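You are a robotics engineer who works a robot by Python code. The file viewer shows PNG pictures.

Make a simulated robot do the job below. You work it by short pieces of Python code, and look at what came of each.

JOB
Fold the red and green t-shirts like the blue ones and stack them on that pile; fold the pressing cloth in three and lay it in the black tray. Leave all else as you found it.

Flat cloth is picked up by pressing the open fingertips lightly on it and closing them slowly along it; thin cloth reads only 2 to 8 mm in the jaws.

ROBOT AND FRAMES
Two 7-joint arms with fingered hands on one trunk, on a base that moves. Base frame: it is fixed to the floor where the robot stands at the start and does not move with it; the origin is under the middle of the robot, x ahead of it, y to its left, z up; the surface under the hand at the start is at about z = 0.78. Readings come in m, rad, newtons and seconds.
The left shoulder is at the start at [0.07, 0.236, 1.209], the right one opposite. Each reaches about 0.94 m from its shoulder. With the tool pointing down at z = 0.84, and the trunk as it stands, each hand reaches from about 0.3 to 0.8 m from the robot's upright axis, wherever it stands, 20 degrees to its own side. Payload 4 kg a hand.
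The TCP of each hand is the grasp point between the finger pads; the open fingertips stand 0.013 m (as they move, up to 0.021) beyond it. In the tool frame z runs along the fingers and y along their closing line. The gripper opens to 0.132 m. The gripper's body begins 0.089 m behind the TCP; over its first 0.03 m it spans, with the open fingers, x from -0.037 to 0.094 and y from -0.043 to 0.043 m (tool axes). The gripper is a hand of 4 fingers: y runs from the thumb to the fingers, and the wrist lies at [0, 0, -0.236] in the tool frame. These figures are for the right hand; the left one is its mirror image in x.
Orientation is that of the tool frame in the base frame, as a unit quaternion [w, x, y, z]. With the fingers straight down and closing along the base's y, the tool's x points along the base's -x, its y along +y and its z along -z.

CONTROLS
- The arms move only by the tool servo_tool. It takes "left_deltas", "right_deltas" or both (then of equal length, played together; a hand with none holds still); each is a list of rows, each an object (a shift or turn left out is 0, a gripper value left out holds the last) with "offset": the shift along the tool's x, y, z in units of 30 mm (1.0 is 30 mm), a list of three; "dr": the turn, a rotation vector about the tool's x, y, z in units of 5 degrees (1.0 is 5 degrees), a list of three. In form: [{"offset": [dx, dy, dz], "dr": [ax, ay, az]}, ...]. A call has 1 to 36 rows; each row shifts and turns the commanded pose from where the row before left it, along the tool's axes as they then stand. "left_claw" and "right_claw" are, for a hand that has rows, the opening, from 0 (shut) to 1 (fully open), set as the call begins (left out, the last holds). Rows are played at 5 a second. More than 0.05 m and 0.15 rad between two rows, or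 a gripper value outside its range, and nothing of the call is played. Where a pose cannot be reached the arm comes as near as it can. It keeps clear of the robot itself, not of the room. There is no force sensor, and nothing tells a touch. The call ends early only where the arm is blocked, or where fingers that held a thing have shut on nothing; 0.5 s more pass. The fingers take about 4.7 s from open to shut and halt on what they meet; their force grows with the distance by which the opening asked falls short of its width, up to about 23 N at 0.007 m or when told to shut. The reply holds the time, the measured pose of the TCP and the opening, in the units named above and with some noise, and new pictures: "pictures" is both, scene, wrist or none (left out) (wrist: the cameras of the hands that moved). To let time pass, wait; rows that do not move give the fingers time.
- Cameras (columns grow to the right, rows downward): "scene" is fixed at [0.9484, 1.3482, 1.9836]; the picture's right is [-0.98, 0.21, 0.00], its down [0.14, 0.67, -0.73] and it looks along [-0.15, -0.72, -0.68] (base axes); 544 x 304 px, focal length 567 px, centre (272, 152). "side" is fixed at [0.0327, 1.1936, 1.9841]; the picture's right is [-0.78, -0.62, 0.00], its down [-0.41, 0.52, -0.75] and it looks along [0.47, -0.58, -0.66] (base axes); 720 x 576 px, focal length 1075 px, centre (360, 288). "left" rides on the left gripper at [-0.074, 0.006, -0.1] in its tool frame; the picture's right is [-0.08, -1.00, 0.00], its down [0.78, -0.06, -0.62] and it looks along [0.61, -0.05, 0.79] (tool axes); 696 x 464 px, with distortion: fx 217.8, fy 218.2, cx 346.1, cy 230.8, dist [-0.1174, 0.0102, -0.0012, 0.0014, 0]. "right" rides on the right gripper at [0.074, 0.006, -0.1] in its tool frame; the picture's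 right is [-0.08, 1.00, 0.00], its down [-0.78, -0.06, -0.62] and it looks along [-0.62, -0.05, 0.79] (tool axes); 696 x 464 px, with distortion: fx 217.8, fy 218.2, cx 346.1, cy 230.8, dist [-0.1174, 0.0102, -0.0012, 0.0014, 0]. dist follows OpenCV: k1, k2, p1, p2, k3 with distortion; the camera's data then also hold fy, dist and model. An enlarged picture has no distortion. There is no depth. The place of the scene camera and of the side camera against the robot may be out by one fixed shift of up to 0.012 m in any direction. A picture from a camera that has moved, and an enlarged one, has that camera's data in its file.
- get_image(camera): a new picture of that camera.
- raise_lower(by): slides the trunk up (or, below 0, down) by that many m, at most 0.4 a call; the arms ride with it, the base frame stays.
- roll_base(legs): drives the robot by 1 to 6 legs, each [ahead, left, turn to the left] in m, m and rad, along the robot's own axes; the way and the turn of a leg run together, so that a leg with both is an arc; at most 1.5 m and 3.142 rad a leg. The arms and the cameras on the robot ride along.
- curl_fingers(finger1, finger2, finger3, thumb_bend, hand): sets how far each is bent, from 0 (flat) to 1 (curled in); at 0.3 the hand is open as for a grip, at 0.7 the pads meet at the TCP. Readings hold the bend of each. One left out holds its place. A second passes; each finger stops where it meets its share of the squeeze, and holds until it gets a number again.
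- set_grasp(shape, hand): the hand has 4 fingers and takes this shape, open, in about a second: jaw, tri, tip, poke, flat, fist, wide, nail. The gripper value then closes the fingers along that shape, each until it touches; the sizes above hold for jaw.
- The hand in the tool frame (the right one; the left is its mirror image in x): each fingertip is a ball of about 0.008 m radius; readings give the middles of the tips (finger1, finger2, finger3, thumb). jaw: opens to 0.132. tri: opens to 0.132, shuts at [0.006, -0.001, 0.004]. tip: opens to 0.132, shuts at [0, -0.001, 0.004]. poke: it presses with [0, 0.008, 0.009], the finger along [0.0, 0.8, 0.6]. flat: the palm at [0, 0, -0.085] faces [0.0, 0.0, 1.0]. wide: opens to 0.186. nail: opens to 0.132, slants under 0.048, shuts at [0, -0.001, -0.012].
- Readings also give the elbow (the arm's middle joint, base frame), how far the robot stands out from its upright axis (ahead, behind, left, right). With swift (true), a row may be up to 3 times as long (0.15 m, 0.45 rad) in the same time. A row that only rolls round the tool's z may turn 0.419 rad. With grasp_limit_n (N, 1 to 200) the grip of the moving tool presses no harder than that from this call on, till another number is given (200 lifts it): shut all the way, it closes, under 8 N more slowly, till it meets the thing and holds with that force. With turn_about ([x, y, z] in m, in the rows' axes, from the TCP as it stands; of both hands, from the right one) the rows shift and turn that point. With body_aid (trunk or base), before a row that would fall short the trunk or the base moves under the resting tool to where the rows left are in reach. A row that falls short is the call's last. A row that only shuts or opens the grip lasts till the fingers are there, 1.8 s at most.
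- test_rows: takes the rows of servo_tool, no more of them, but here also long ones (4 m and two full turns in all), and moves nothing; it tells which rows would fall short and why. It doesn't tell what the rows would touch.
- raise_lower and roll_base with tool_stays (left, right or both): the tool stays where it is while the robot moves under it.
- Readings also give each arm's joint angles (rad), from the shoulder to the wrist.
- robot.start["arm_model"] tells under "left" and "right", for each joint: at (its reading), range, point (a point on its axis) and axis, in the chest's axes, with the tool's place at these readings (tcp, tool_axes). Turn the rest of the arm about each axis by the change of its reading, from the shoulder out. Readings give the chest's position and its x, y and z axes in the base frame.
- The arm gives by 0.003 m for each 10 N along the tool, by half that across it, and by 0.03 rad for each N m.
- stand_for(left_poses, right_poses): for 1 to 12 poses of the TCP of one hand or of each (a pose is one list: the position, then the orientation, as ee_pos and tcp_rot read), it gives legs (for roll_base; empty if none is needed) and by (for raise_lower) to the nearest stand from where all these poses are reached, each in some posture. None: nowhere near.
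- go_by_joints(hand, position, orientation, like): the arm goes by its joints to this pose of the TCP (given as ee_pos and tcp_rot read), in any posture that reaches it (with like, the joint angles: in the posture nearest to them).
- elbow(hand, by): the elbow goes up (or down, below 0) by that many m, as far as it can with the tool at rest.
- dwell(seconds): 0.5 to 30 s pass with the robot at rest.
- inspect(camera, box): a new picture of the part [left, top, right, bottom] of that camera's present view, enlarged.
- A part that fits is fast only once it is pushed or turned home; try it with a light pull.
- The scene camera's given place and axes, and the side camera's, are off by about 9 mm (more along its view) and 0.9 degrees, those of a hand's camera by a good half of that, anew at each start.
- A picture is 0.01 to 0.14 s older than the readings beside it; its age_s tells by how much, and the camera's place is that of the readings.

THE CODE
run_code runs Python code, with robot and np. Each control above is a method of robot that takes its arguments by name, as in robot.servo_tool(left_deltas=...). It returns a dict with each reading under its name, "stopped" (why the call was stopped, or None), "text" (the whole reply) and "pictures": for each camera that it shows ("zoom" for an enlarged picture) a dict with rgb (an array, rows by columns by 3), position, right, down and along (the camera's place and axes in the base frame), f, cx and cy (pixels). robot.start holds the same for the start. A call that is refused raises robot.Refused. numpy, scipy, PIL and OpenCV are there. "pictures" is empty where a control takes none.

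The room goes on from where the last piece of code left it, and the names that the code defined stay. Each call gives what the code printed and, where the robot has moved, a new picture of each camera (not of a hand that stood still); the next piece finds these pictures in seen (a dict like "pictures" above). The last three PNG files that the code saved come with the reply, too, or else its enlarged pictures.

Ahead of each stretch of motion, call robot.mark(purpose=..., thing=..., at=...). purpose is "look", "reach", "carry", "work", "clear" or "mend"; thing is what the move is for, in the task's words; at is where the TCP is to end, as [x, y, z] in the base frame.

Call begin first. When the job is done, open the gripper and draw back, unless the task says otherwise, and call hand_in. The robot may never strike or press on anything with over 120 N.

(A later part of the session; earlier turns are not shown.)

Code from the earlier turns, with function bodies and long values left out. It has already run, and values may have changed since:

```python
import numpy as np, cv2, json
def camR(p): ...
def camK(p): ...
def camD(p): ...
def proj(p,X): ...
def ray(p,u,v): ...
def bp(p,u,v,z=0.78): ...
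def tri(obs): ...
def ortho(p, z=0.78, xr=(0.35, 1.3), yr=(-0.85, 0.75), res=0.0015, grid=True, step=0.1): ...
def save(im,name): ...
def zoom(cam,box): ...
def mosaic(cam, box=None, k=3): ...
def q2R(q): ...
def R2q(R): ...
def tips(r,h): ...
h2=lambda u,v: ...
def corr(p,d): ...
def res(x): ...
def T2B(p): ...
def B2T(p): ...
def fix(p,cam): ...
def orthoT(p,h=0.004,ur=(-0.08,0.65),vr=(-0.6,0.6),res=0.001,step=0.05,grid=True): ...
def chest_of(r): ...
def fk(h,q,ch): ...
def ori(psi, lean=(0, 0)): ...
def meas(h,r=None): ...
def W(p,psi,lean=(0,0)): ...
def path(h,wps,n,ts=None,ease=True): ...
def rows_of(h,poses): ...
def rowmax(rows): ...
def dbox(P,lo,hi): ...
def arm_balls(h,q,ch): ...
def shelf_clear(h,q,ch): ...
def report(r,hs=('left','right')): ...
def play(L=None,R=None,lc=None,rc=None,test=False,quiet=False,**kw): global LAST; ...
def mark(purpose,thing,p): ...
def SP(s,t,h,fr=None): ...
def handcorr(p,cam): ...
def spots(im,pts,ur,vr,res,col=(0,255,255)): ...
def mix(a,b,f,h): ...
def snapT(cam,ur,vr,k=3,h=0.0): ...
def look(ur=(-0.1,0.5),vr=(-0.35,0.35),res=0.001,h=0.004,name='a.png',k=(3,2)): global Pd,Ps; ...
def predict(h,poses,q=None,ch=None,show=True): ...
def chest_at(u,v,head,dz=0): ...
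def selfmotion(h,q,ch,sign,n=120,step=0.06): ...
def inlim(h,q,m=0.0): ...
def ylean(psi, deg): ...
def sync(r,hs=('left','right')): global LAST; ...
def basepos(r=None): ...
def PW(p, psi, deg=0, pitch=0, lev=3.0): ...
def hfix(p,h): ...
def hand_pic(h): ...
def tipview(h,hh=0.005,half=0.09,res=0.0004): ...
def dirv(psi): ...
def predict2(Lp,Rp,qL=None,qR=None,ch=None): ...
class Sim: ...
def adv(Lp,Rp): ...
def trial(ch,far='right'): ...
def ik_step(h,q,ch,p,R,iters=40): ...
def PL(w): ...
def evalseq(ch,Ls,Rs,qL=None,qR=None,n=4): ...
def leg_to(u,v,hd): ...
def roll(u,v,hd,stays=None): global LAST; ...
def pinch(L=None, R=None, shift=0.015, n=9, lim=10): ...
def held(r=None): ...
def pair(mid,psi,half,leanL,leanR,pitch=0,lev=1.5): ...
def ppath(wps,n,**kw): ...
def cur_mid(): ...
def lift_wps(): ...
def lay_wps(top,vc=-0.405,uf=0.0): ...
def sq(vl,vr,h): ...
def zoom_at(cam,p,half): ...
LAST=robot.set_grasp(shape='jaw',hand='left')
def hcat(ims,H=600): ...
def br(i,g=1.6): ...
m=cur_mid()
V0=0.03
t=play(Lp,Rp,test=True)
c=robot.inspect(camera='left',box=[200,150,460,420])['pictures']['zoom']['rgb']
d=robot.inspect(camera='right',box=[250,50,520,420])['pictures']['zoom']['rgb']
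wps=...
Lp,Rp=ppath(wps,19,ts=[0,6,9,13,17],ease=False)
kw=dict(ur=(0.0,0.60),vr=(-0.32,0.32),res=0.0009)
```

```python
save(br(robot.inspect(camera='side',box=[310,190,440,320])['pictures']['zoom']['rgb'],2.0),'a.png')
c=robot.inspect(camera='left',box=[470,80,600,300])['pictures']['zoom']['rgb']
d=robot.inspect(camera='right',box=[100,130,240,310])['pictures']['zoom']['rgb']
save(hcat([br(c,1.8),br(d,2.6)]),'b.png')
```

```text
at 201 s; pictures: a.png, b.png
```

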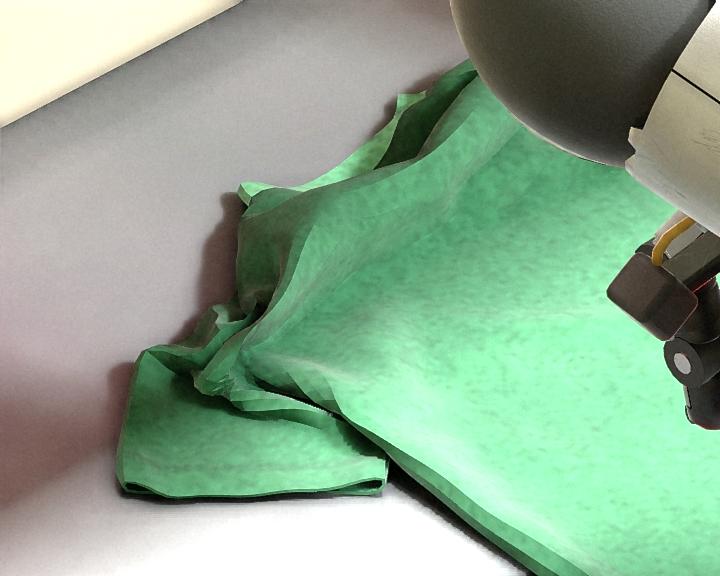

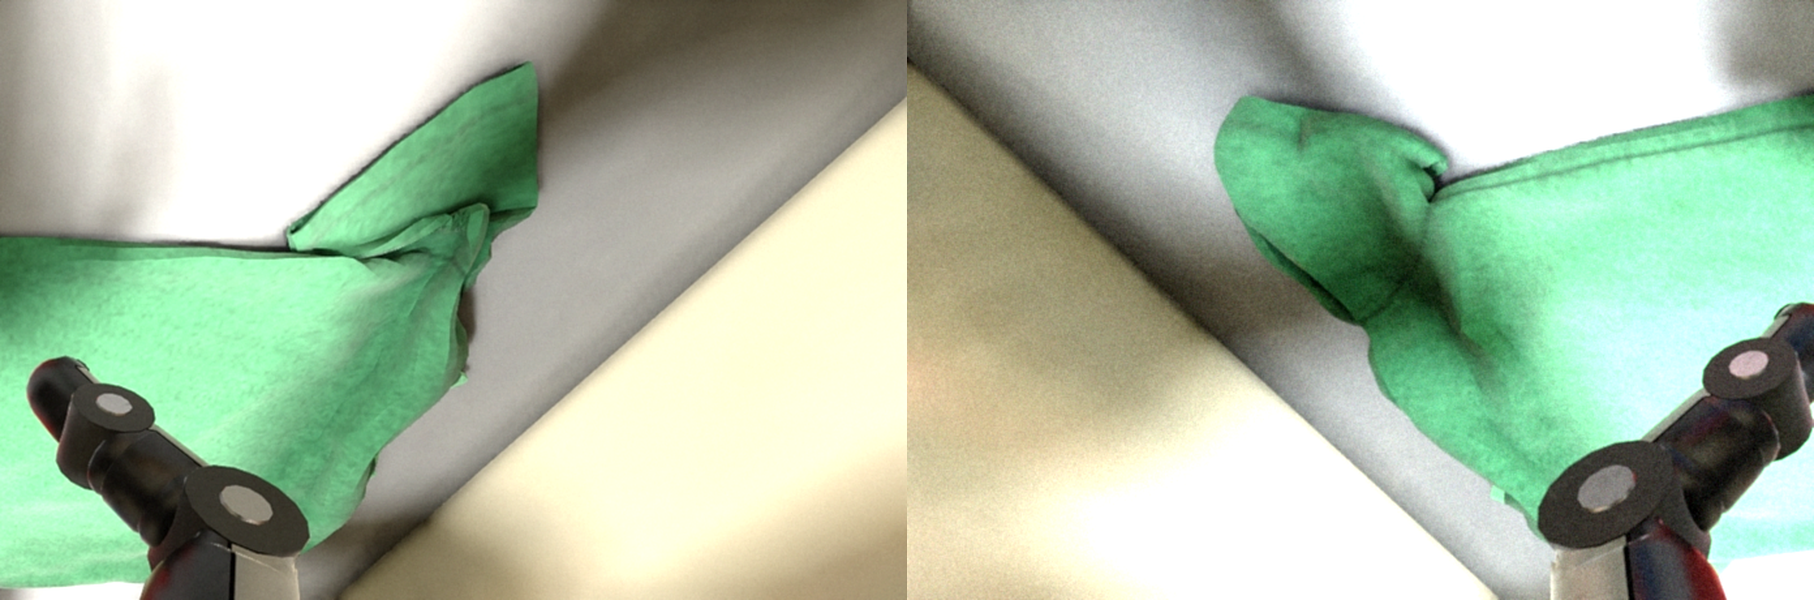

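```python
a0=np.array([0.150,0.100,0.0160]); b0=np.array([0.176,-0.130,0.0115])
mark('reach','green t-shirt hem',a0)
Lp=path('left',[PW(a0+[0,0.005,0.035],185,0,lev=0),PW(a0,186,0,lev=0)],7,ts=[0,1.2,2])
Rp=path('right',[PW(b0+[0,0,0.035],185,0,lev=0),PW(b0,186,0,lev=0)],7,ts=[0,1.2,2])
predict2(Lp,Rp)
r=play(Lp,Rp)
```

```text
arm-arm 0.086 @7 | shelf L 0.100 @1 R 0.077 @5 | ikerr 0.000 0.000 [ 1.68  0.14 -2.07  1.46 -1.1   0.16 -0.14] [ 1.72  0.5  -2.16  1.54 -1.06  0.15 -0.64]
left tcp [0.1481 0.1003 0.0211] err [-0.9  0.4  0.9] 0.3deg gap 0.04 tips h [16.3 15.7 16.3 17. ] shelf 0.109
    q [1.676, 0.148, -2.049, 1.475, -1.119, 0.138, -0.136] elbow [0.026 0.331 0.454]
right tcp [ 0.1757 -0.1295  0.0172] err [0.7 0.6 1.5] 0.3deg gap 0.0392 tips h [11.9 12.5 12.1 13.4] shelf 0.080
    q [1.726, 0.503, -2.157, 1.548, -1.065, 0.143, -0.632] elbow [-0.005 -0.308  0.463]
at 202 s; pictures: scene, right, left, side
```

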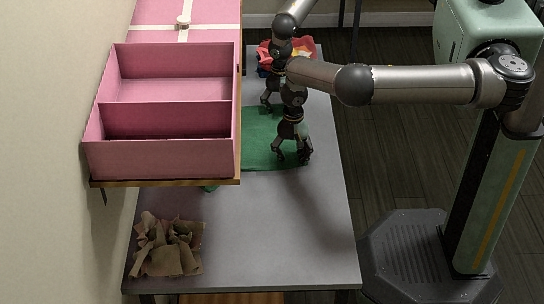

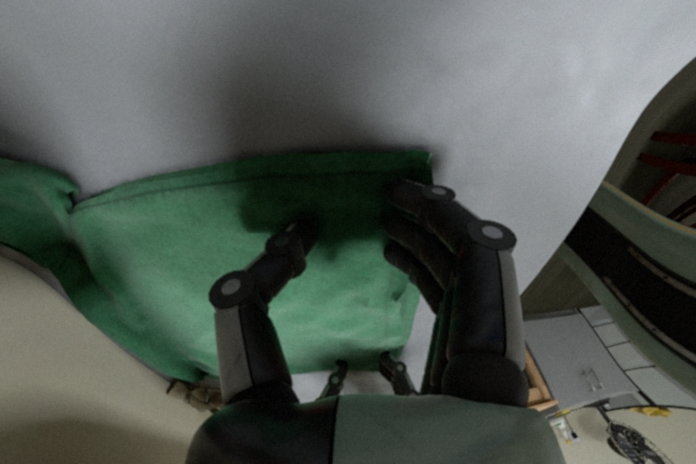

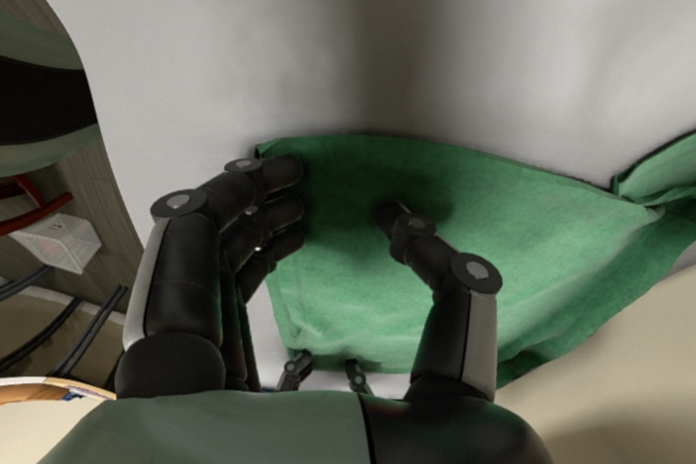

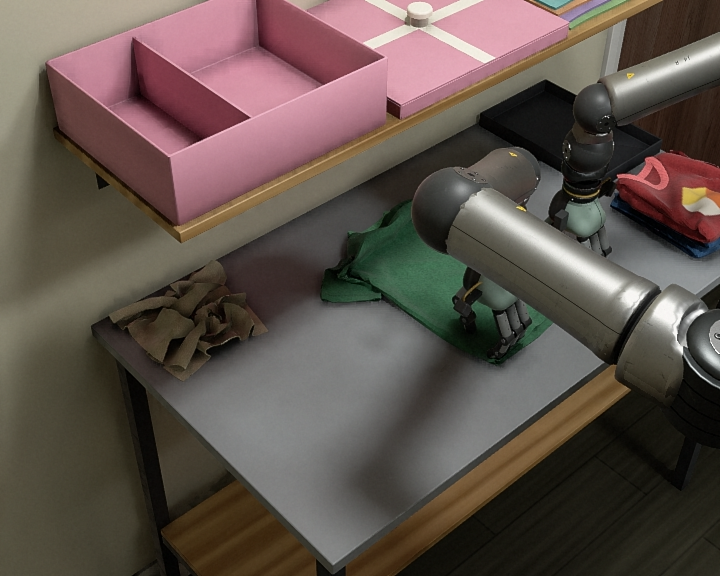

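```python
a1=np.array([0.058,0.128,0.0145]); b1=np.array([0.056,-0.107,0.0105])
mark('work','green t-shirt hem',a1)
Lp=path('left',[PW(a0+[-0.004,0.001,-0.0012],186,0,lev=0),PW(a1,180,0,lev=0)],10,ts=[0,0.1,1])
Rp=path('right',[PW(b0+[-0.005,0.001,-0.0008],186,0,lev=0),PW(b1,180,0,lev=0)],10,ts=[0,0.1,1])
predict2(Lp,Rp)
r=play(Lp,Rp)
look(ur=(-0.05,0.55),vr=(-0.32,0.32),res=0.001)
kw=dict(ur=(-0.02,0.55),vr=(-0.32,0.32),res=0.0009)
save(np.hstack([br(orthoT(hand_pic('left'),0.005,**kw),1.3),br(orthoT(hand_pic('right'),0.005,**kw),1.6)]),'b.png')
```

```text
arm-arm 0.085 @3 | shelf L 0.106 @1 R 0.080 @1 | ikerr 0.000 0.000 [ 1.69  0.29 -2.05  1.86 -1.11 -0.01 -0.03] [ 1.72  0.62 -2.12  1.99 -1.1  -0.07 -0.25]
left tcp [0.0566 0.1285 0.02  ] err [-0.4  0.5  1.3] 0.4deg gap 0.0406 tips h [15.3 14.8 15.6 15.7] shelf 0.187
    q [1.707, 0.29, -2.059, 1.873, -1.098, -0.003, -0.017] elbow [0.018 0.381 0.463]
right tcp [ 0.0559 -0.106   0.0167] err [0.9 1.  2. ] 0.2deg gap 0.04 tips h [11.2 11.9 11.6 13.5] shelf 0.184
    q [1.73, 0.623, -2.122, 2.005, -1.098, -0.075, -0.241] elbow [-0.024 -0.344  0.463]
at 205 s; pictures: scene, right, left, side, a.png, b.png
```

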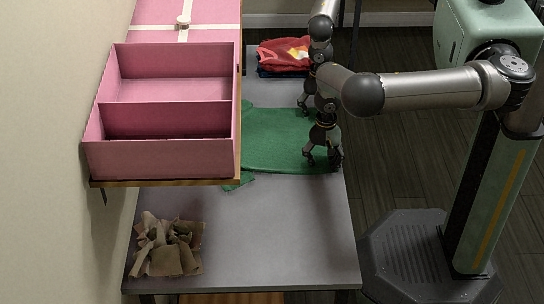

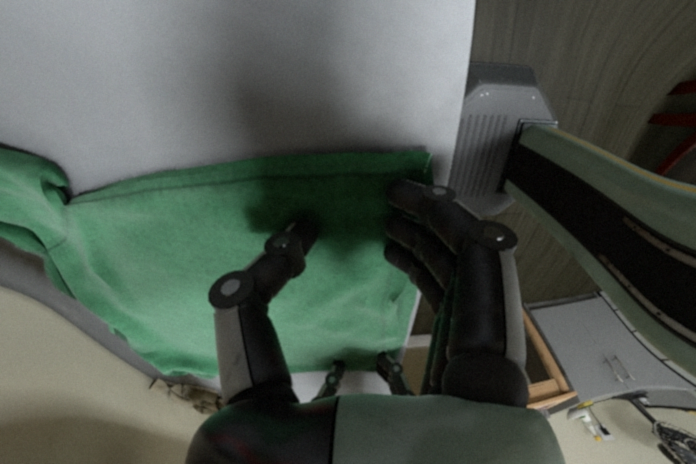

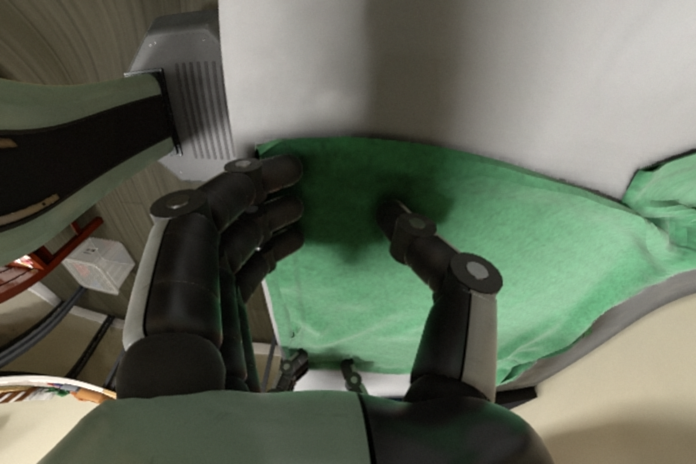

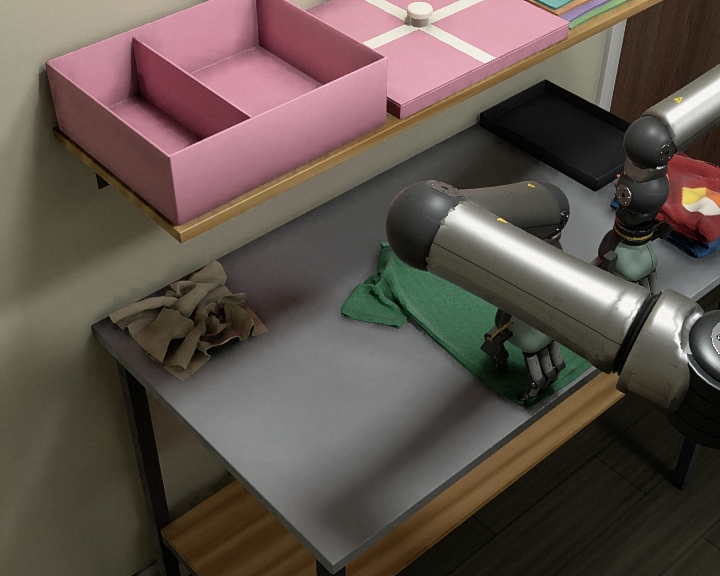

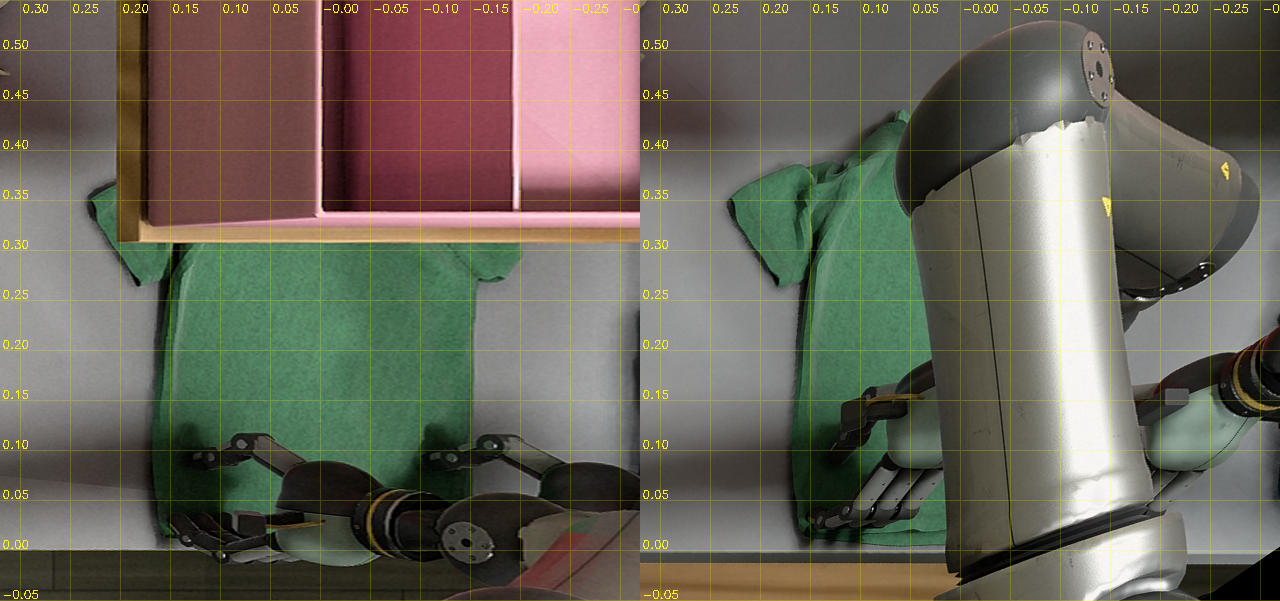

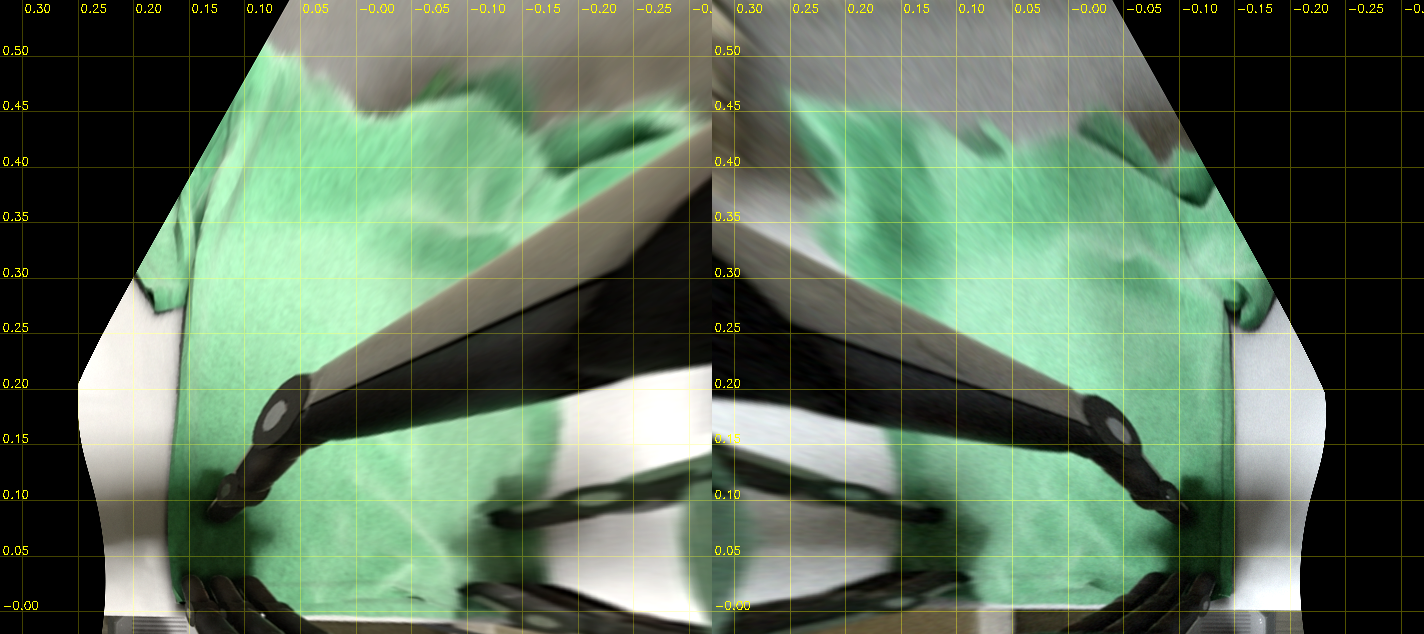

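```python
ch=chest_of(LAST)
def leftfold(lnL,lnR,pL_,pR_,psR):
    sg=1 if psR==270 else -1   # for psi 270: deg>0 leans toward the robot, and pitch<0 leads toward -v
    Ls=[PW([0.30,0.20,0.07],120,-lnL+3,0,0),PW([0.328,0.20,0.015],108,-lnL,0,0),PW([0.325,0.17,0.09],98,-lnL-3,pL_*0.2,0),PW([0.32,0.09,0.125],92,-lnL-4,pL_*0.5,0),PW([0.32,0.02,0.10],90,-lnL-4,pL_*0.8,0),PW([0.32,-0.02,0.04],90,-lnL-2,pL_,0)]
    Rs=[PW([0.04,0.13,0.06],psR,0,0,2),PW([0.04,0.147,0.012],psR,0,0,2),PW([0.04,0.13,0.045],psR,sg*lnR*0.4,-sg*pR_*0.2,2),PW([0.04,0.095,0.06],psR,sg*lnR*0.8,-sg*pR_*0.5,2),PW([0.04,0.065,0.05],psR,sg*lnR,-sg*pR_*0.8,2),PW([0.04,0.05,0.035],psR,sg*lnR,-sg*pR_,2)]
    return Ls,Rs
for psR in (270,90):
  for lnL in (24,30):
    for lnR in (0,18):
        for pL_,pR_ in ((0,30),(20,35),(35,35)):
            Ls,Rs=leftfold(lnL,lnR,pL_,pR_,psR)
            print(psR,lnL,lnR,pL_,pR_,np.round(evalseq(ch,Ls,Rs),3))
```

```text
270 24 0 0 30 [0.    0.071 0.038 0.026]
270 24 0 20 35 [ 0.299 -0.12  -0.039  0.023]
270 24 0 35 35 [ 0.456 -0.247 -0.047 -0.001]
270 24 18 0 30 [0.    0.071 0.038 0.026]
270 24 18 20 35 [ 0.299 -0.12  -0.039  0.026]
270 24 18 35 35 [ 0.456 -0.247 -0.047  0.026]
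270 30 0 0 30 [0.    0.107 0.06  0.01 ]
270 30 0 20 35 [ 0.109 -0.189  0.056  0.009]
270 30 0 35 35 [ 0.434 -0.149 -0.046 -0.009]
270 30 18 0 30 [0.    0.107 0.06  0.01 ]
270 30 18 20 35 [ 0.109 -0.189  0.056  0.01 ]
270 30 18 35 35 [ 0.434 -0.149 -0.046  0.01 ]
90 24 0 0 30 [0.    0.071 0.038 0.023]
90 24 0 20 35 [ 0.299 -0.12  -0.039  0.023]
90 24 0 35 35 [ 0.456 -0.247 -0.047  0.005]
90 24 18 0 30 [0.    0.071 0.038 0.023]
90 24 18 20 35 [ 0.299 -0.12  -0.039  0.023]
90 24 18 35 35 [ 0.456 -0.247 -0.047  0.023]
90 30 0 0 30 [0.    0.107 0.06  0.006]
90 30 0 20 35 [ 0.109 -0.189  0.056  0.006]
90 30 0 35 35 [ 0.434 -0.149 -0.046 -0.009]
90 30 18 0 30 [0.    0.107 0.06  0.006]
90 30 18 20 35 [ 0.109 -0.189  0.056  0.006]
90 30 18 35 35 [ 0.434 -0.149 -0.046  0.006]
at 205 s; pictures: none, as the robot has not moved
```

```python
def PL(p,psi,lu,lv,lev=1.5):
    # tips' middle at p; wrist leaning lu deg toward the robot (-u) and lv deg toward +v  (psi near 90 or 270)
    s=1 if np.sin(np.radians(psi))<0 else -1
    return PW(p,psi,s*lu,s*lv,lev)
def sidefold(sd,psF,psN,lF,lN,pF,pN):
    # sd=+1 left side, -1 right side
    c=0.005
    F=[PL([0.30,c+sd*0.195,0.07],psF,lF-2,0),PL([0.325,c+sd*0.195,0.015],psF,lF,0),PL([0.325,c+sd*0.165,0.09],psF,lF+4,-sd*pF*0.2),PL([0.32,c+sd*0.085,0.125],psF,lF+5,-sd*pF*0.5),PL([0.32,c+sd*0.015,0.10],psF,lF+4,-sd*pF*0.8),PL([0.32,c-sd*0.025,0.04],psF,lF+2,-sd*pF)]
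    N=[PL([0.04,c+sd*0.13,0.06],psN,lN,0),PL([0.04,c+sd*0.142,0.012],psN,lN,0),PL([0.04,c+sd*0.125,0.045],psN,lN+5,-sd*pN*0.2),PL([0.04,c+sd*0.09,0.06],psN,lN+8,-sd*pN*0.5),PL([0.04,c+sd*0.06,0.05],psN,lN+8,-sd*pN*0.8),PL([0.04,c+sd*0.045,0.035],psN,lN+5,-sd*pN)]
    return F,N
res=[]
for base in [(-0.39,0.07,0),(-0.39,0.0,0),(-0.36,0.15,-25),(-0.36,0.05,-25),(-0.36,-0.05,25),(-0.36,-0.12,25),(-0.34,0.2,-40)]:
    ch=chest_at(*base)
    for far in ('left','right'):
        if (far=='left' and base[2]>0) or (far=='right' and base[2]<0): continue
        for lN in (0,18):
            for pF,pN in ((10,20),(25,25)):
                F,N=sidefold(1,90 if far=='left' else 270,270 if far=='left' else 90,26,lN,pF,pN if far=='left' else 5)
                e=evalseq(ch,*((F,N) if far=='left' else (N,F)),n=3)
                print(base,far,lN,pF,pN,np.round(e,3))
```

```text
(-0.39, 0.07, 0) left 0 10 20 [ 0.132 -0.063  0.041  0.013]
(-0.39, 0.07, 0) left 0 25 25 [ 0.41  -0.193 -0.046  0.023]
(-0.39, 0.07, 0) left 18 10 20 [ 0.132 -0.063  0.041  0.063]
(-0.39, 0.07, 0) left 18 25 25 [ 0.41  -0.193 -0.046  0.073]
(-0.39, 0.07, 0) right 0 10 20 [ 0.142 -0.08   0.044 -0.028]
(-0.39, 0.07, 0) right 0 25 25 [ 0.142 -0.08   0.044 -0.028]
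(-0.39, 0.07, 0) right 18 10 20 [ 0.142 -0.08   0.044  0.02 ]
(-0.39, 0.07, 0) right 18 25 25 [ 0.142 -0.08   0.044  0.02 ]
(-0.39, 0.0, 0) left 0 10 20 [ 0.     0.065  0.05  -0.006]
(-0.39, 0.0, 0) left 0 25 25 [ 0.2   -0.091  0.039 -0.005]
(-0.39, 0.0, 0) left 18 10 20 [0.    0.026 0.05  0.039]
(-0.39, 0.0, 0) left 18 25 25 [ 0.2   -0.091  0.039  0.041]
(-0.39, 0.0, 0) right 0 10 20 [ 0.308 -0.245 -0.011  0.041]
(-0.39, 0.0, 0) right 0 25 25 [ 0.308 -0.245 -0.011  0.03 ]
(-0.39, 0.0, 0) right 18 10 20 [ 0.308 -0.245 -0.011  0.078]
(-0.39, 0.0, 0) right 18 25 25 [ 0.308 -0.245 -0.011  0.072]
(-0.36, 0.15, -25) left 0 10 20 [0.    0.021 0.041 0.044]
(-0.36, 0.15, -25) left 0 25 25 [ 0.143 -0.04   0.041 -0.014]
(-0.36, 0.15, -25) left 18 10 20 [0.    0.033 0.041 0.089]
(-0.36, 0.15, -25) left 18 25 25 [ 0.143 -0.04   0.041  0.051]
(-0.36, 0.05, -25) left 0 10 20 [0.132 0.02  0.039 0.056]
(-0.36, 0.05, -25) left 0 25 25 [0.132 0.02  0.039 0.025]
(-0.36, 0.05, -25) left 18 10 20 [0.104 0.02  0.039 0.099]
(-0.36, 0.05, -25) left 18 25 25 [0.104 0.02  0.039 0.09 ]
(-0.36, -0.05, 25) right 0 10 20 [0.    0.153 0.046 0.006]
(-0.36, -0.05, 25) right 0 25 25 [0.    0.149 0.048 0.006]
(-0.36, -0.05, 25) right 18 10 20 [0.    0.153 0.046 0.068]
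(-0.36, -0.05, 25) right 18 25 25 [0.    0.149 0.048 0.068]
(-0.36, -0.12, 25) right 0 10 20 [ 0.171 -0.122  0.047 -0.021]
(-0.36, -0.12, 25) right 0 25 25 [ 0.171 -0.122  0.047 -0.021]
(-0.36, -0.12, 25) right 18 10 20 [ 0.171 -0.122  0.047  0.043]
(-0.36, -0.12, 25) right 18 25 25 [ 0.171 -0.122  0.047  0.043]
(-0.34, 0.2, -40) left 0 10 20 [0.04  0.02  0.024 0.059]
(-0.34, 0.2, -40) left 0 25 25 [0.04  0.02  0.024 0.023]
(-0.34, 0.2, -40) left 18 10 20 [0.    0.021 0.024 0.089]
(-0.34, 0.2, -40) left 18 25 25 [0.    0.021 0.024 0.089]
at 205 s; pictures: none, as the robot has not moved
```

```python
mark('reach','green t-shirt left sleeve and hem corner',[0.30,0.21,0.08])
Lp=path('left',[PW(a1+[0.002,0,0.035],180,0,lev=0),PW([0.12,0.17,0.10],160,-3,0,0),PL([0.22,0.215,0.11],122,17,3,0)],11,ts=[0,1,3,6.5])
Rp=path('right',[PW(b1+[0.002,0,0.035],180,0,lev=0),PW([0.052,-0.06,0.085],200,0,0,0),PL([0.045,0.04,0.09],236,3,-2,0)],11,ts=[0,1,3,6.5])
predict2(Lp,Rp); print(rowmax(rows_of('left',Lp)),rowmax(rows_of('right',Rp)))
t=play(Lp,Rp,test=True)
assert 'every row' in t['text']
r=play(Lp,Rp,quiet=True)
LAST=robot.set_grasp(shape='tip',hand='left')
Lp=path('left',[PL([0.31,0.205,0.065],100,26,1,0)],9)
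Rp=path('right',[PL([0.04,0.135,0.055],270,6,0,2)],9)
predict2(Lp,Rp)
t=play(Lp,Rp,test=True)
assert 'every row' in t['text']
r=play(Lp,Rp,lc=0.044)
save(np.hstack([br(tipview('left',0.008,0.12,0.0005),1.4),br(tipview('right',0.005,0.12,0.0005),1.4)]),'a.png')
```

```text
arm-arm 0.075 @11 | shelf L 0.093 @11 R 0.182 @1 | ikerr 0.000 0.000 [ 1.99  0.31 -2.26  1.68 -1.02  0.04 -1.26] [ 1.88  0.23 -2.    2.   -1.14  0.07 -0.82]
(np.float64(0.03689658468360246), np.float64(0.1489880950983539)) (np.float64(0.025222491682108904), np.float64(0.13163784645598484))
[array([0.037, 0.149]), array([0.025, 0.132])]
every row is in reach
left fingertips at the last pose, as now bent (base frame): [[0.738, 0.265, 0.892], [0.718, 0.257, 0.885], [0.698, 0.248, 0.878], [0.739, 0.203, 0.889]]
right fingertips at the last pose, as now bent (base frame): [[0.526, 0.048, 0.867], [0.509, 0.064, 0.866], [0.492, 0.079, 0.865], [0.548, 0.106, 0.869]]
arm-arm 0.058 @9 | shelf L 0.062 @9 R 0.219 @1 | ikerr 0.000 0.000 [ 1.87  0.22 -2.37  1.44 -0.78 -0.07 -1.72] [ 1.84 -0.1  -2.05  1.77 -1.09  0.08 -1.3 ]
[array([0.015, 0.058]), array([0.015, 0.086])]
every row is in reach
left fingertips at the last pose, as now bent (base frame): [[0.83, 0.307, 0.863], [0.816, 0.279, 0.839], [0.79, 0.302, 0.84], [0.817, 0.134, 0.843]]
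right fingertips at the last pose, as now bent (base frame): [[0.557, 0.147, 0.834], [0.534, 0.151, 0.833], [0.512, 0.154, 0.83], [0.544, 0.208, 0.832]]
left tcp [0.3075 0.2074 0.068 ] err [-0.5  1.7 -0.8] 0.3deg gap 0.0444 tips h [87.2 63.3 66.6 65.1] shelf 0.061
    q [1.772, 0.309, -2.166, 1.431, -0.927, -0.178, -1.833] elbow [0.014 0.388 0.481]
right tcp [0.0395 0.1349 0.0587] err [-0.   0.7 -0.5] 0.1deg gap 0.0392 tips h [56.6 55.1 52.3 54.4] shelf 0.234
    q [1.843, -0.094, -2.042, 1.784, -1.096, 0.07, -1.286] elbow [ 0.014 -0.103  0.51 ]
at 212 s; pictures: scene, right, left, side, a.png
```

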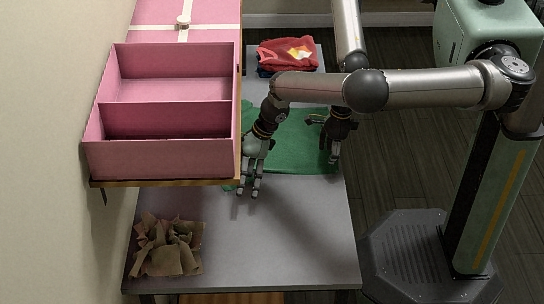

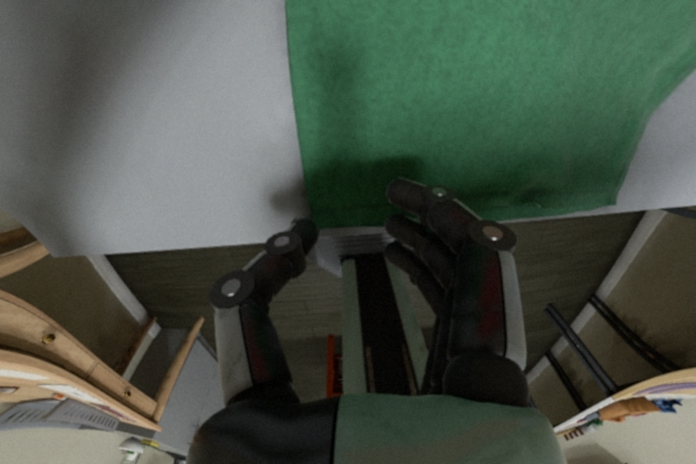

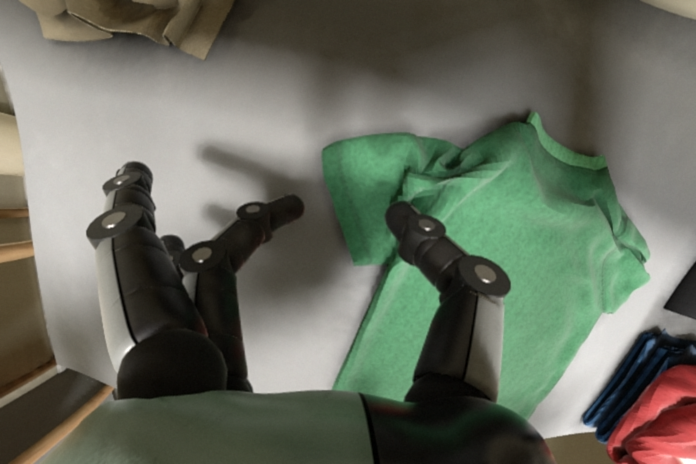

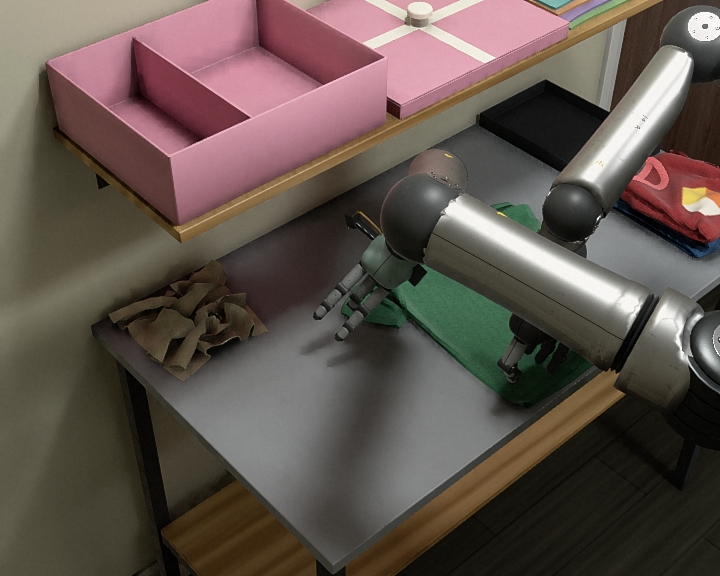

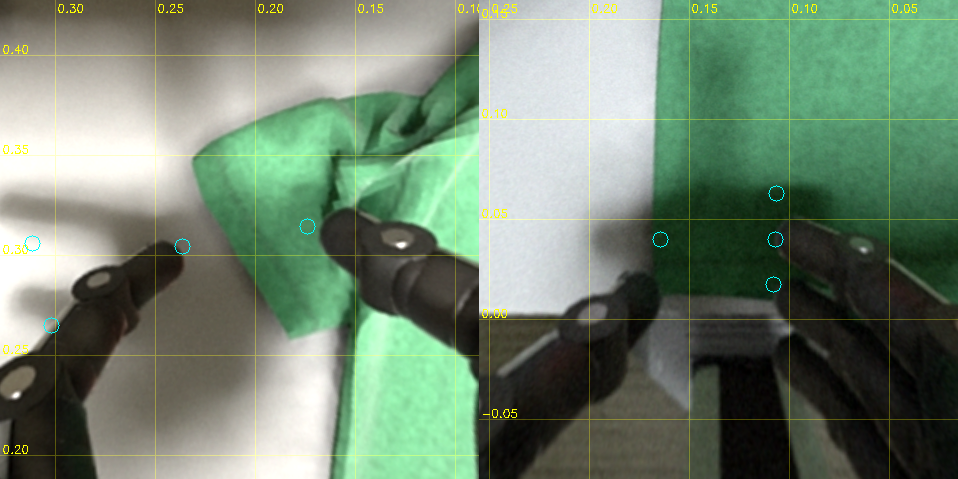

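```python
kw=dict(ur=(-0.02,0.52),vr=(-0.30,0.30),res=0.0008)
save(np.hstack([br(orthoT(hand_pic('left'),0.006,**kw),1.2),br(orthoT(hand_pic('right'),0.005,**kw),1.6)]),'a.png')
save(br(robot.inspect(camera='left',box=[300,90,680,340])['pictures']['zoom']['rgb'],1.3),'b.png')
```

```text
at 212 s; pictures: a.png, b.png
```

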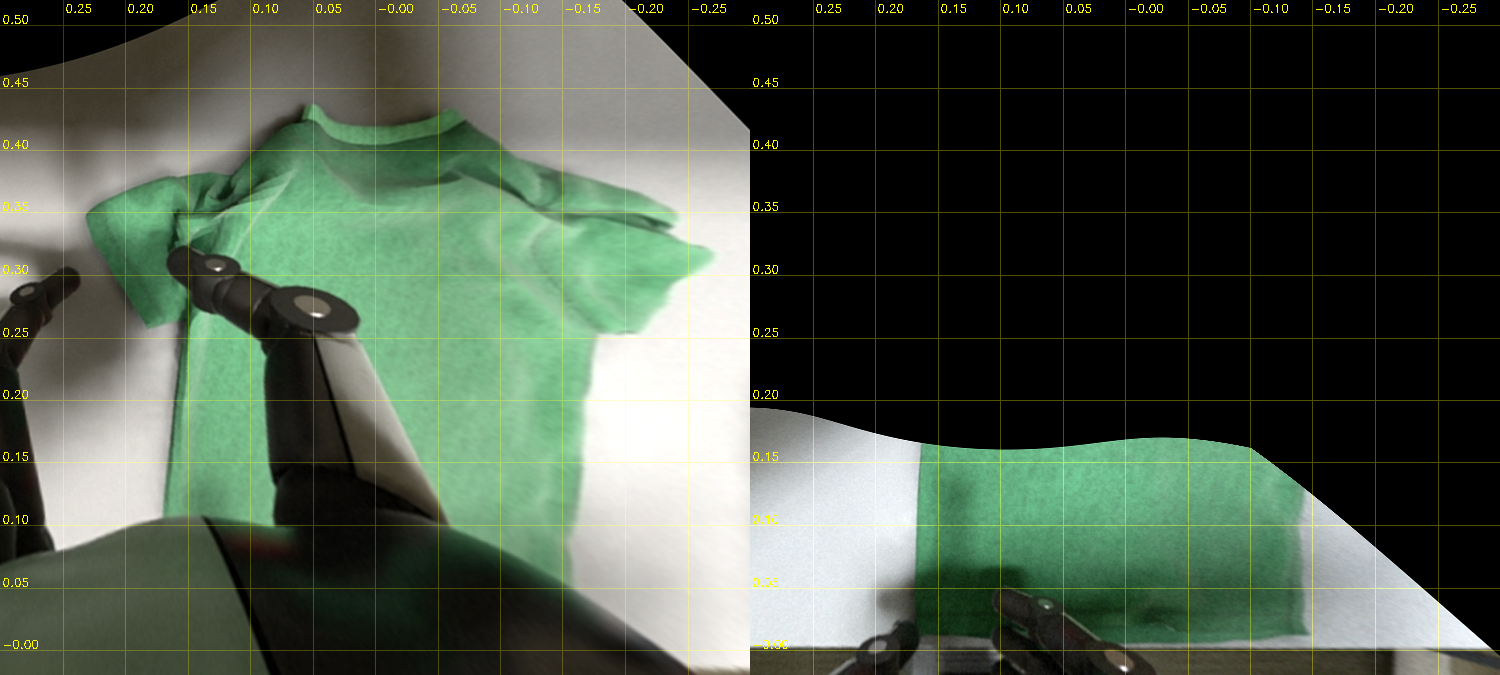

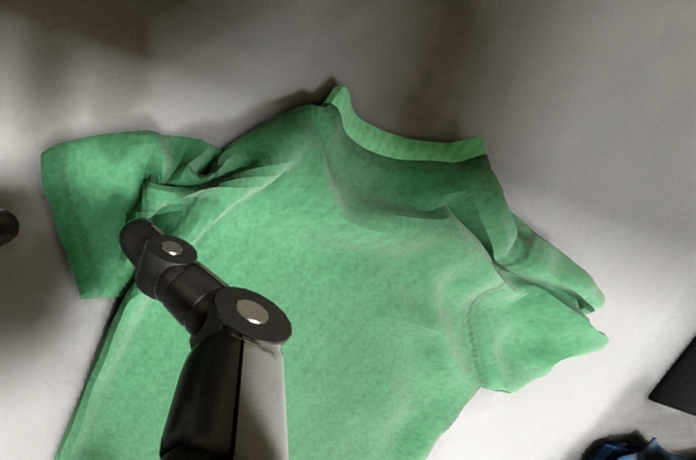

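```python
pL=np.array([0.324,0.2005,0.0120]); pR=np.array([0.038,0.150,0.0082])
mark('reach','green t-shirt left sleeve and hem corner',pL)
Lp=path('left',[PW(pL+[-0.002,0,0.025],104,-26,0,-3),PW(pL,104,-26,0,-3)],6)
Rp=path('right',[PW(pR+[0,0,0.025],270,3,0,4.5),PW(pR,270,3,0,4.5)],6)
predict2(Lp,Rp)
r=play(Lp,Rp,rc=0.043)
save(np.hstack([br(tipview('left',0.006),1.4),br(tipview('right',0.005),1.4)]),'a.png')
```

```text
arm-arm 0.046 @6 | shelf L 0.051 @3 R 0.224 @6 | ikerr 0.000 0.000 [ 1.65  0.25 -2.19  1.27 -0.85 -0.18 -1.84] [ 1.74 -0.2  -2.11  1.6  -1.08  0.12 -1.35]
left tcp [0.3218 0.2027 0.0204] err [-0.1  1.5  4.7] 0.4deg gap 0.0444 tips h [37.4 15.6 16.6 18.5] shelf 0.059
    q [1.658, 0.251, -2.182, 1.283, -0.859, -0.194, -1.834] elbow [0.021 0.369 0.444]
right tcp [0.0382 0.1513 0.0168] err [0.4 1.9 4.3] 0.6deg gap 0.042 tips h [14.1 13.9 12.7 12.1] shelf 0.227
    q [1.751, -0.19, -2.101, 1.618, -1.082, 0.11, -1.346] elbow [ 0.012 -0.071  0.476]
at 213 s; pictures: scene, right, left, side, a.png
```

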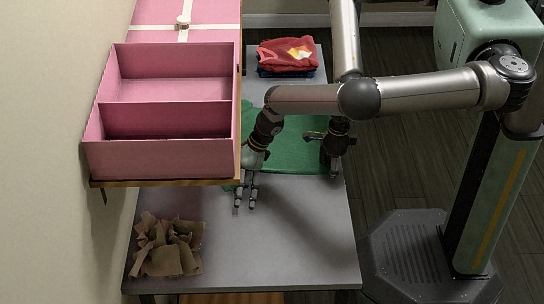

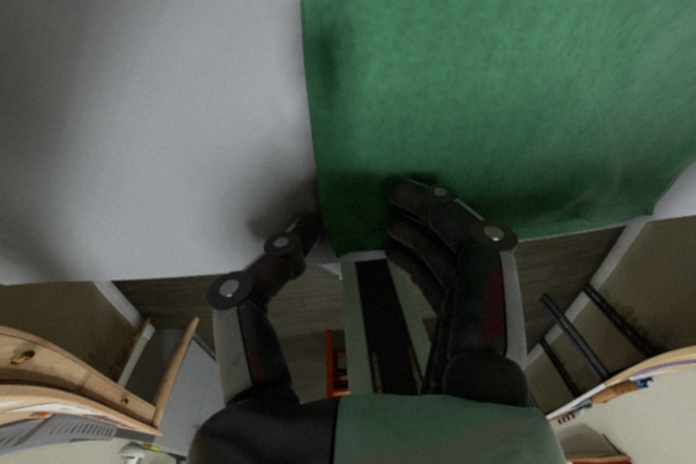

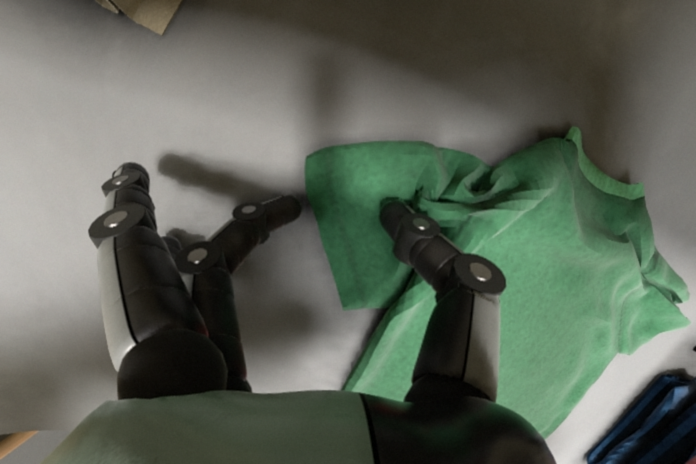

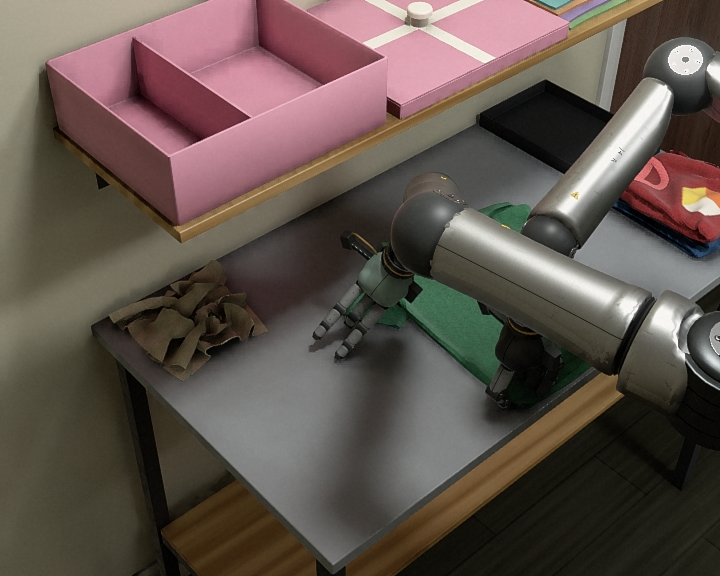

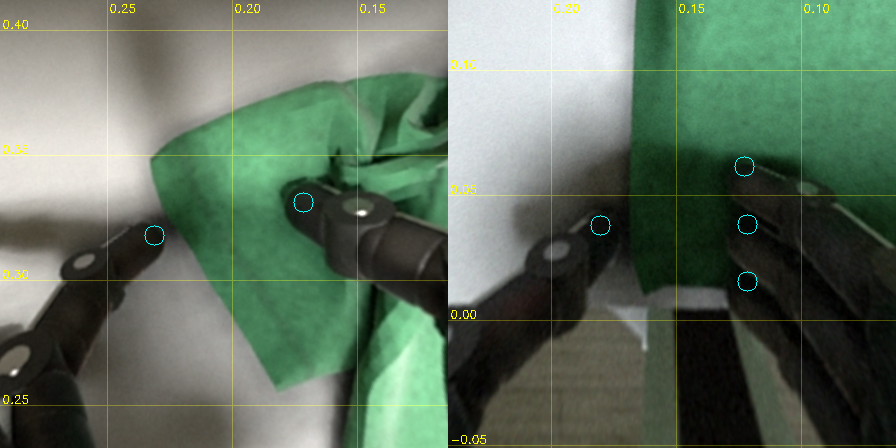

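```python
mark('work','green t-shirt left side',pL)
pinch(L=(pL+[0,0,0.0005],104,-26,-2,0.004),R=(pR+[0,0,0.0003],270,3,4,0.011),n=10,lim=14)
mark('work','green t-shirt left side',[0.315,0.10,0.122])
Lp=path('left',[PL([0.322,0.203,0.055],102,27,1,0),PL([0.318,0.168,0.102],97,29,1,0),PL([0.314,0.105,0.122],92,30,0,0)],8,ts=[0,1,2,3])
Rp=path('right',[PL([0.038,0.136,0.026],270,7,-3,2),PL([0.038,0.124,0.046],270,12,-8,2),PL([0.038,0.100,0.055],270,16,-14,2)],8,ts=[0,1,2,3])
predict2(Lp,Rp)
t=play(Lp,Rp,test=True)
assert 'every row' in t['text']
r=play(Lp,Rp); held()
```

```text
left tcp [0.3214 0.2025 0.0215] err [ 0.5 -2.6  5.3] 0.7deg gap 0.0 tips h [38.5 15.8 17.7 17.2] shelf 0.058
    q [1.658, 0.25, -2.18, 1.283, -0.866, -0.194, -1.826] elbow [0.022 0.368 0.444]
right tcp [0.0383 0.1398 0.0174] err [0.5 1.6 4.6] 0.4deg gap 0.0 tips h [15.2 11.6 12.8 12.3] shelf 0.227
    q [1.766, -0.164, -2.117, 1.656, -1.056, 0.105, -1.339] elbow [ 0.014 -0.08   0.481]
left tip-thumb 0.0202 [[-0.0006, 0.0142, 0.006], [-0.0004, -0.006, 0.0053]]
right tip-thumb 0.0192 [[0.0003, 0.0042, 0.0061], [0.0001, -0.0149, 0.0042]]
arm-arm 0.055 @1 | shelf L 0.051 @3 R 0.225 @1 | ikerr 0.000 0.000 [ 1.83  0.12 -2.1   1.36 -0.99 -0.15 -1.84] [ 1.85  0.16 -2.13  2.11 -0.87 -0.33 -1.33]
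[array([0.032, 0.048]), array([0.012, 0.064])]
every row is in reach
left fingertips at the last pose, as now bent (base frame): [[0.829, 0.208, 0.924], [0.807, 0.121, 0.898], [0.789, 0.212, 0.901], [0.804, 0.101, 0.898]]
right fingertips at the last pose, as now bent (base frame): [[0.553, 0.144, 0.841], [0.531, 0.141, 0.83], [0.509, 0.148, 0.827], [0.532, 0.158, 0.836]]
left tcp [0.3116 0.1071 0.1255] err [-0.2  1.1 -0.1] 0.1deg gap 0.0 tips h [133.1 120.5 110.5 121.4] shelf 0.055
    q [1.829, 0.134, -2.084, 1.389, -1.004, -0.171, -1.833] elbow [0.019 0.327 0.505]
right tcp [0.0375 0.0989 0.0591] err [0.6 0.7 0.4] 0.3deg gap 0.0 tips h [64.4 52.3 52.1 58.6] shelf 0.231
    q [1.85, 0.161, -2.117, 2.121, -0.887, -0.337, -1.311] elbow [ 0.017 -0.193  0.511]
left tip-thumb 0.0185 [[-0.0007, 0.0129, 0.0062], [0.0003, -0.0055, 0.0046]]
right tip-thumb 0.0179 [[-0.0001, 0.0057, 0.006], [-0.0003, -0.0119, 0.0029]]
at 219 s; pictures: scene, right, left, side
```

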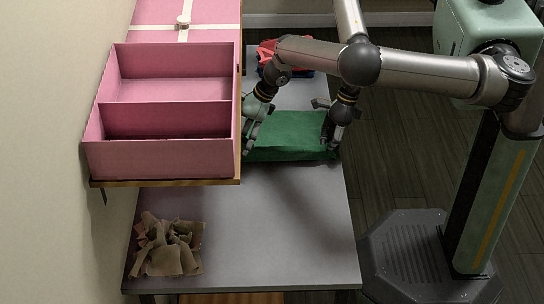

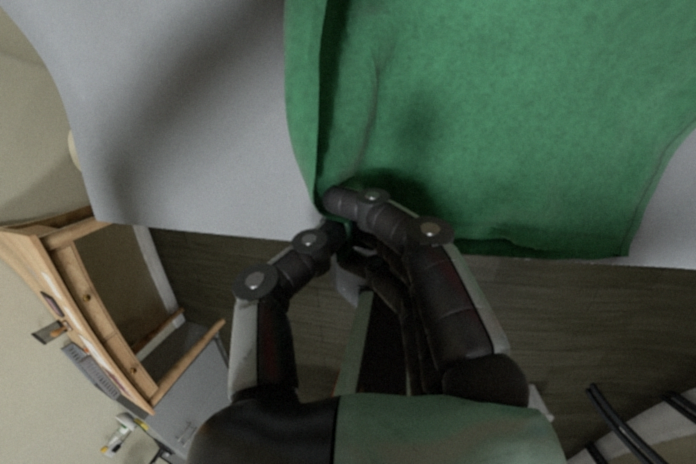

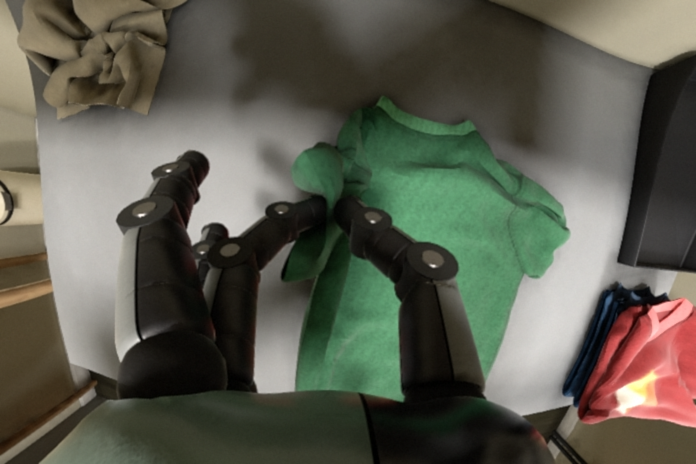

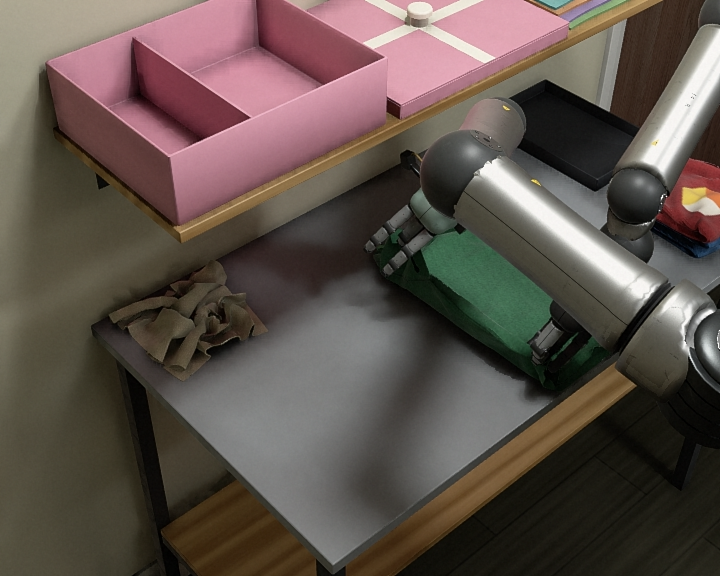

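```python
mark('work','green t-shirt left side',[0.31,-0.005,0.045])
Lp=path('left',[PL([0.312,0.045,0.108],90,30,0,0),PL([0.31,0.008,0.075],90,29,0,0),PL([0.308,-0.004,0.042],90,27,0,0)],7,ts=[0,1.2,2.2,3])
Rp=path('right',[PL([0.038,0.078,0.053],270,17,-19,2),PL([0.038,0.062,0.045],270,15,-23,2),PL([0.038,0.054,0.036],270,12,-25,2)],7,ts=[0,1.2,2.2,3])
predict2(Lp,Rp)
t=play(Lp,Rp,test=True)
assert 'every row' in t['text']
r=play(Lp,Rp); held()
look(ur=(-0.05,0.5),vr=(-0.28,0.28),res=0.0009,h=0.01)
kw=dict(ur=(-0.02,0.52),vr=(-0.28,0.28),res=0.0008)
save(np.hstack([br(orthoT(hand_pic('left'),0.01,**kw),1.2),br(orthoT(hand_pic('right'),0.01,**kw),1.6)]),'b.png')
```

```text
arm-arm 0.060 @7 | shelf L 0.053 @1 R 0.230 @1 | ikerr 0.000 0.000 [ 1.62 -0.2  -2.13  0.96 -0.96 -0.09 -1.89] [ 1.77  0.5  -2.22  2.17 -0.58 -0.33 -1.72]
[array([0.031, 0.018]), array([0.011, 0.047])]
every row is in reach
left fingertips at the last pose, as now bent (base frame): [[0.813, 0.073, 0.83], [0.784, 0.013, 0.818], [0.773, 0.081, 0.809], [0.78, -0.005, 0.819]]
right fingertips at the last pose, as now bent (base frame): [[0.546, 0.101, 0.823], [0.524, 0.094, 0.809], [0.501, 0.105, 0.812], [0.524, 0.11, 0.819]]
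left tcp [ 0.3065 -0.0031  0.045 ] err [ 0.4 -0.1 -0.7] 0.3deg gap 0.0 tips h [51.3 39.7 30.7 40.8] shelf 0.074
    q [1.609, -0.176, -2.075, 0.974, -0.986, -0.136, -1.918] elbow [0.016 0.219 0.429]
right tcp [0.0383 0.052  0.0403] err [1.  0.6 0.9] 0.2deg gap 0.0 tips h [45.5 32.7 35.6 42.2] shelf 0.242
    q [1.778, 0.501, -2.229, 2.185, -0.579, -0.342, -1.714] elbow [-0.007 -0.309  0.479]
left tip-thumb 0.0185 [[-0.0007, 0.0129, 0.0062], [0.0003, -0.0055, 0.0046]]
right tip-thumb 0.0179 [[-0.0001, 0.0057, 0.006], [-0.0003, -0.0119, 0.0029]]
at 221 s; pictures: scene, right, left, side, a.png, b.png
```

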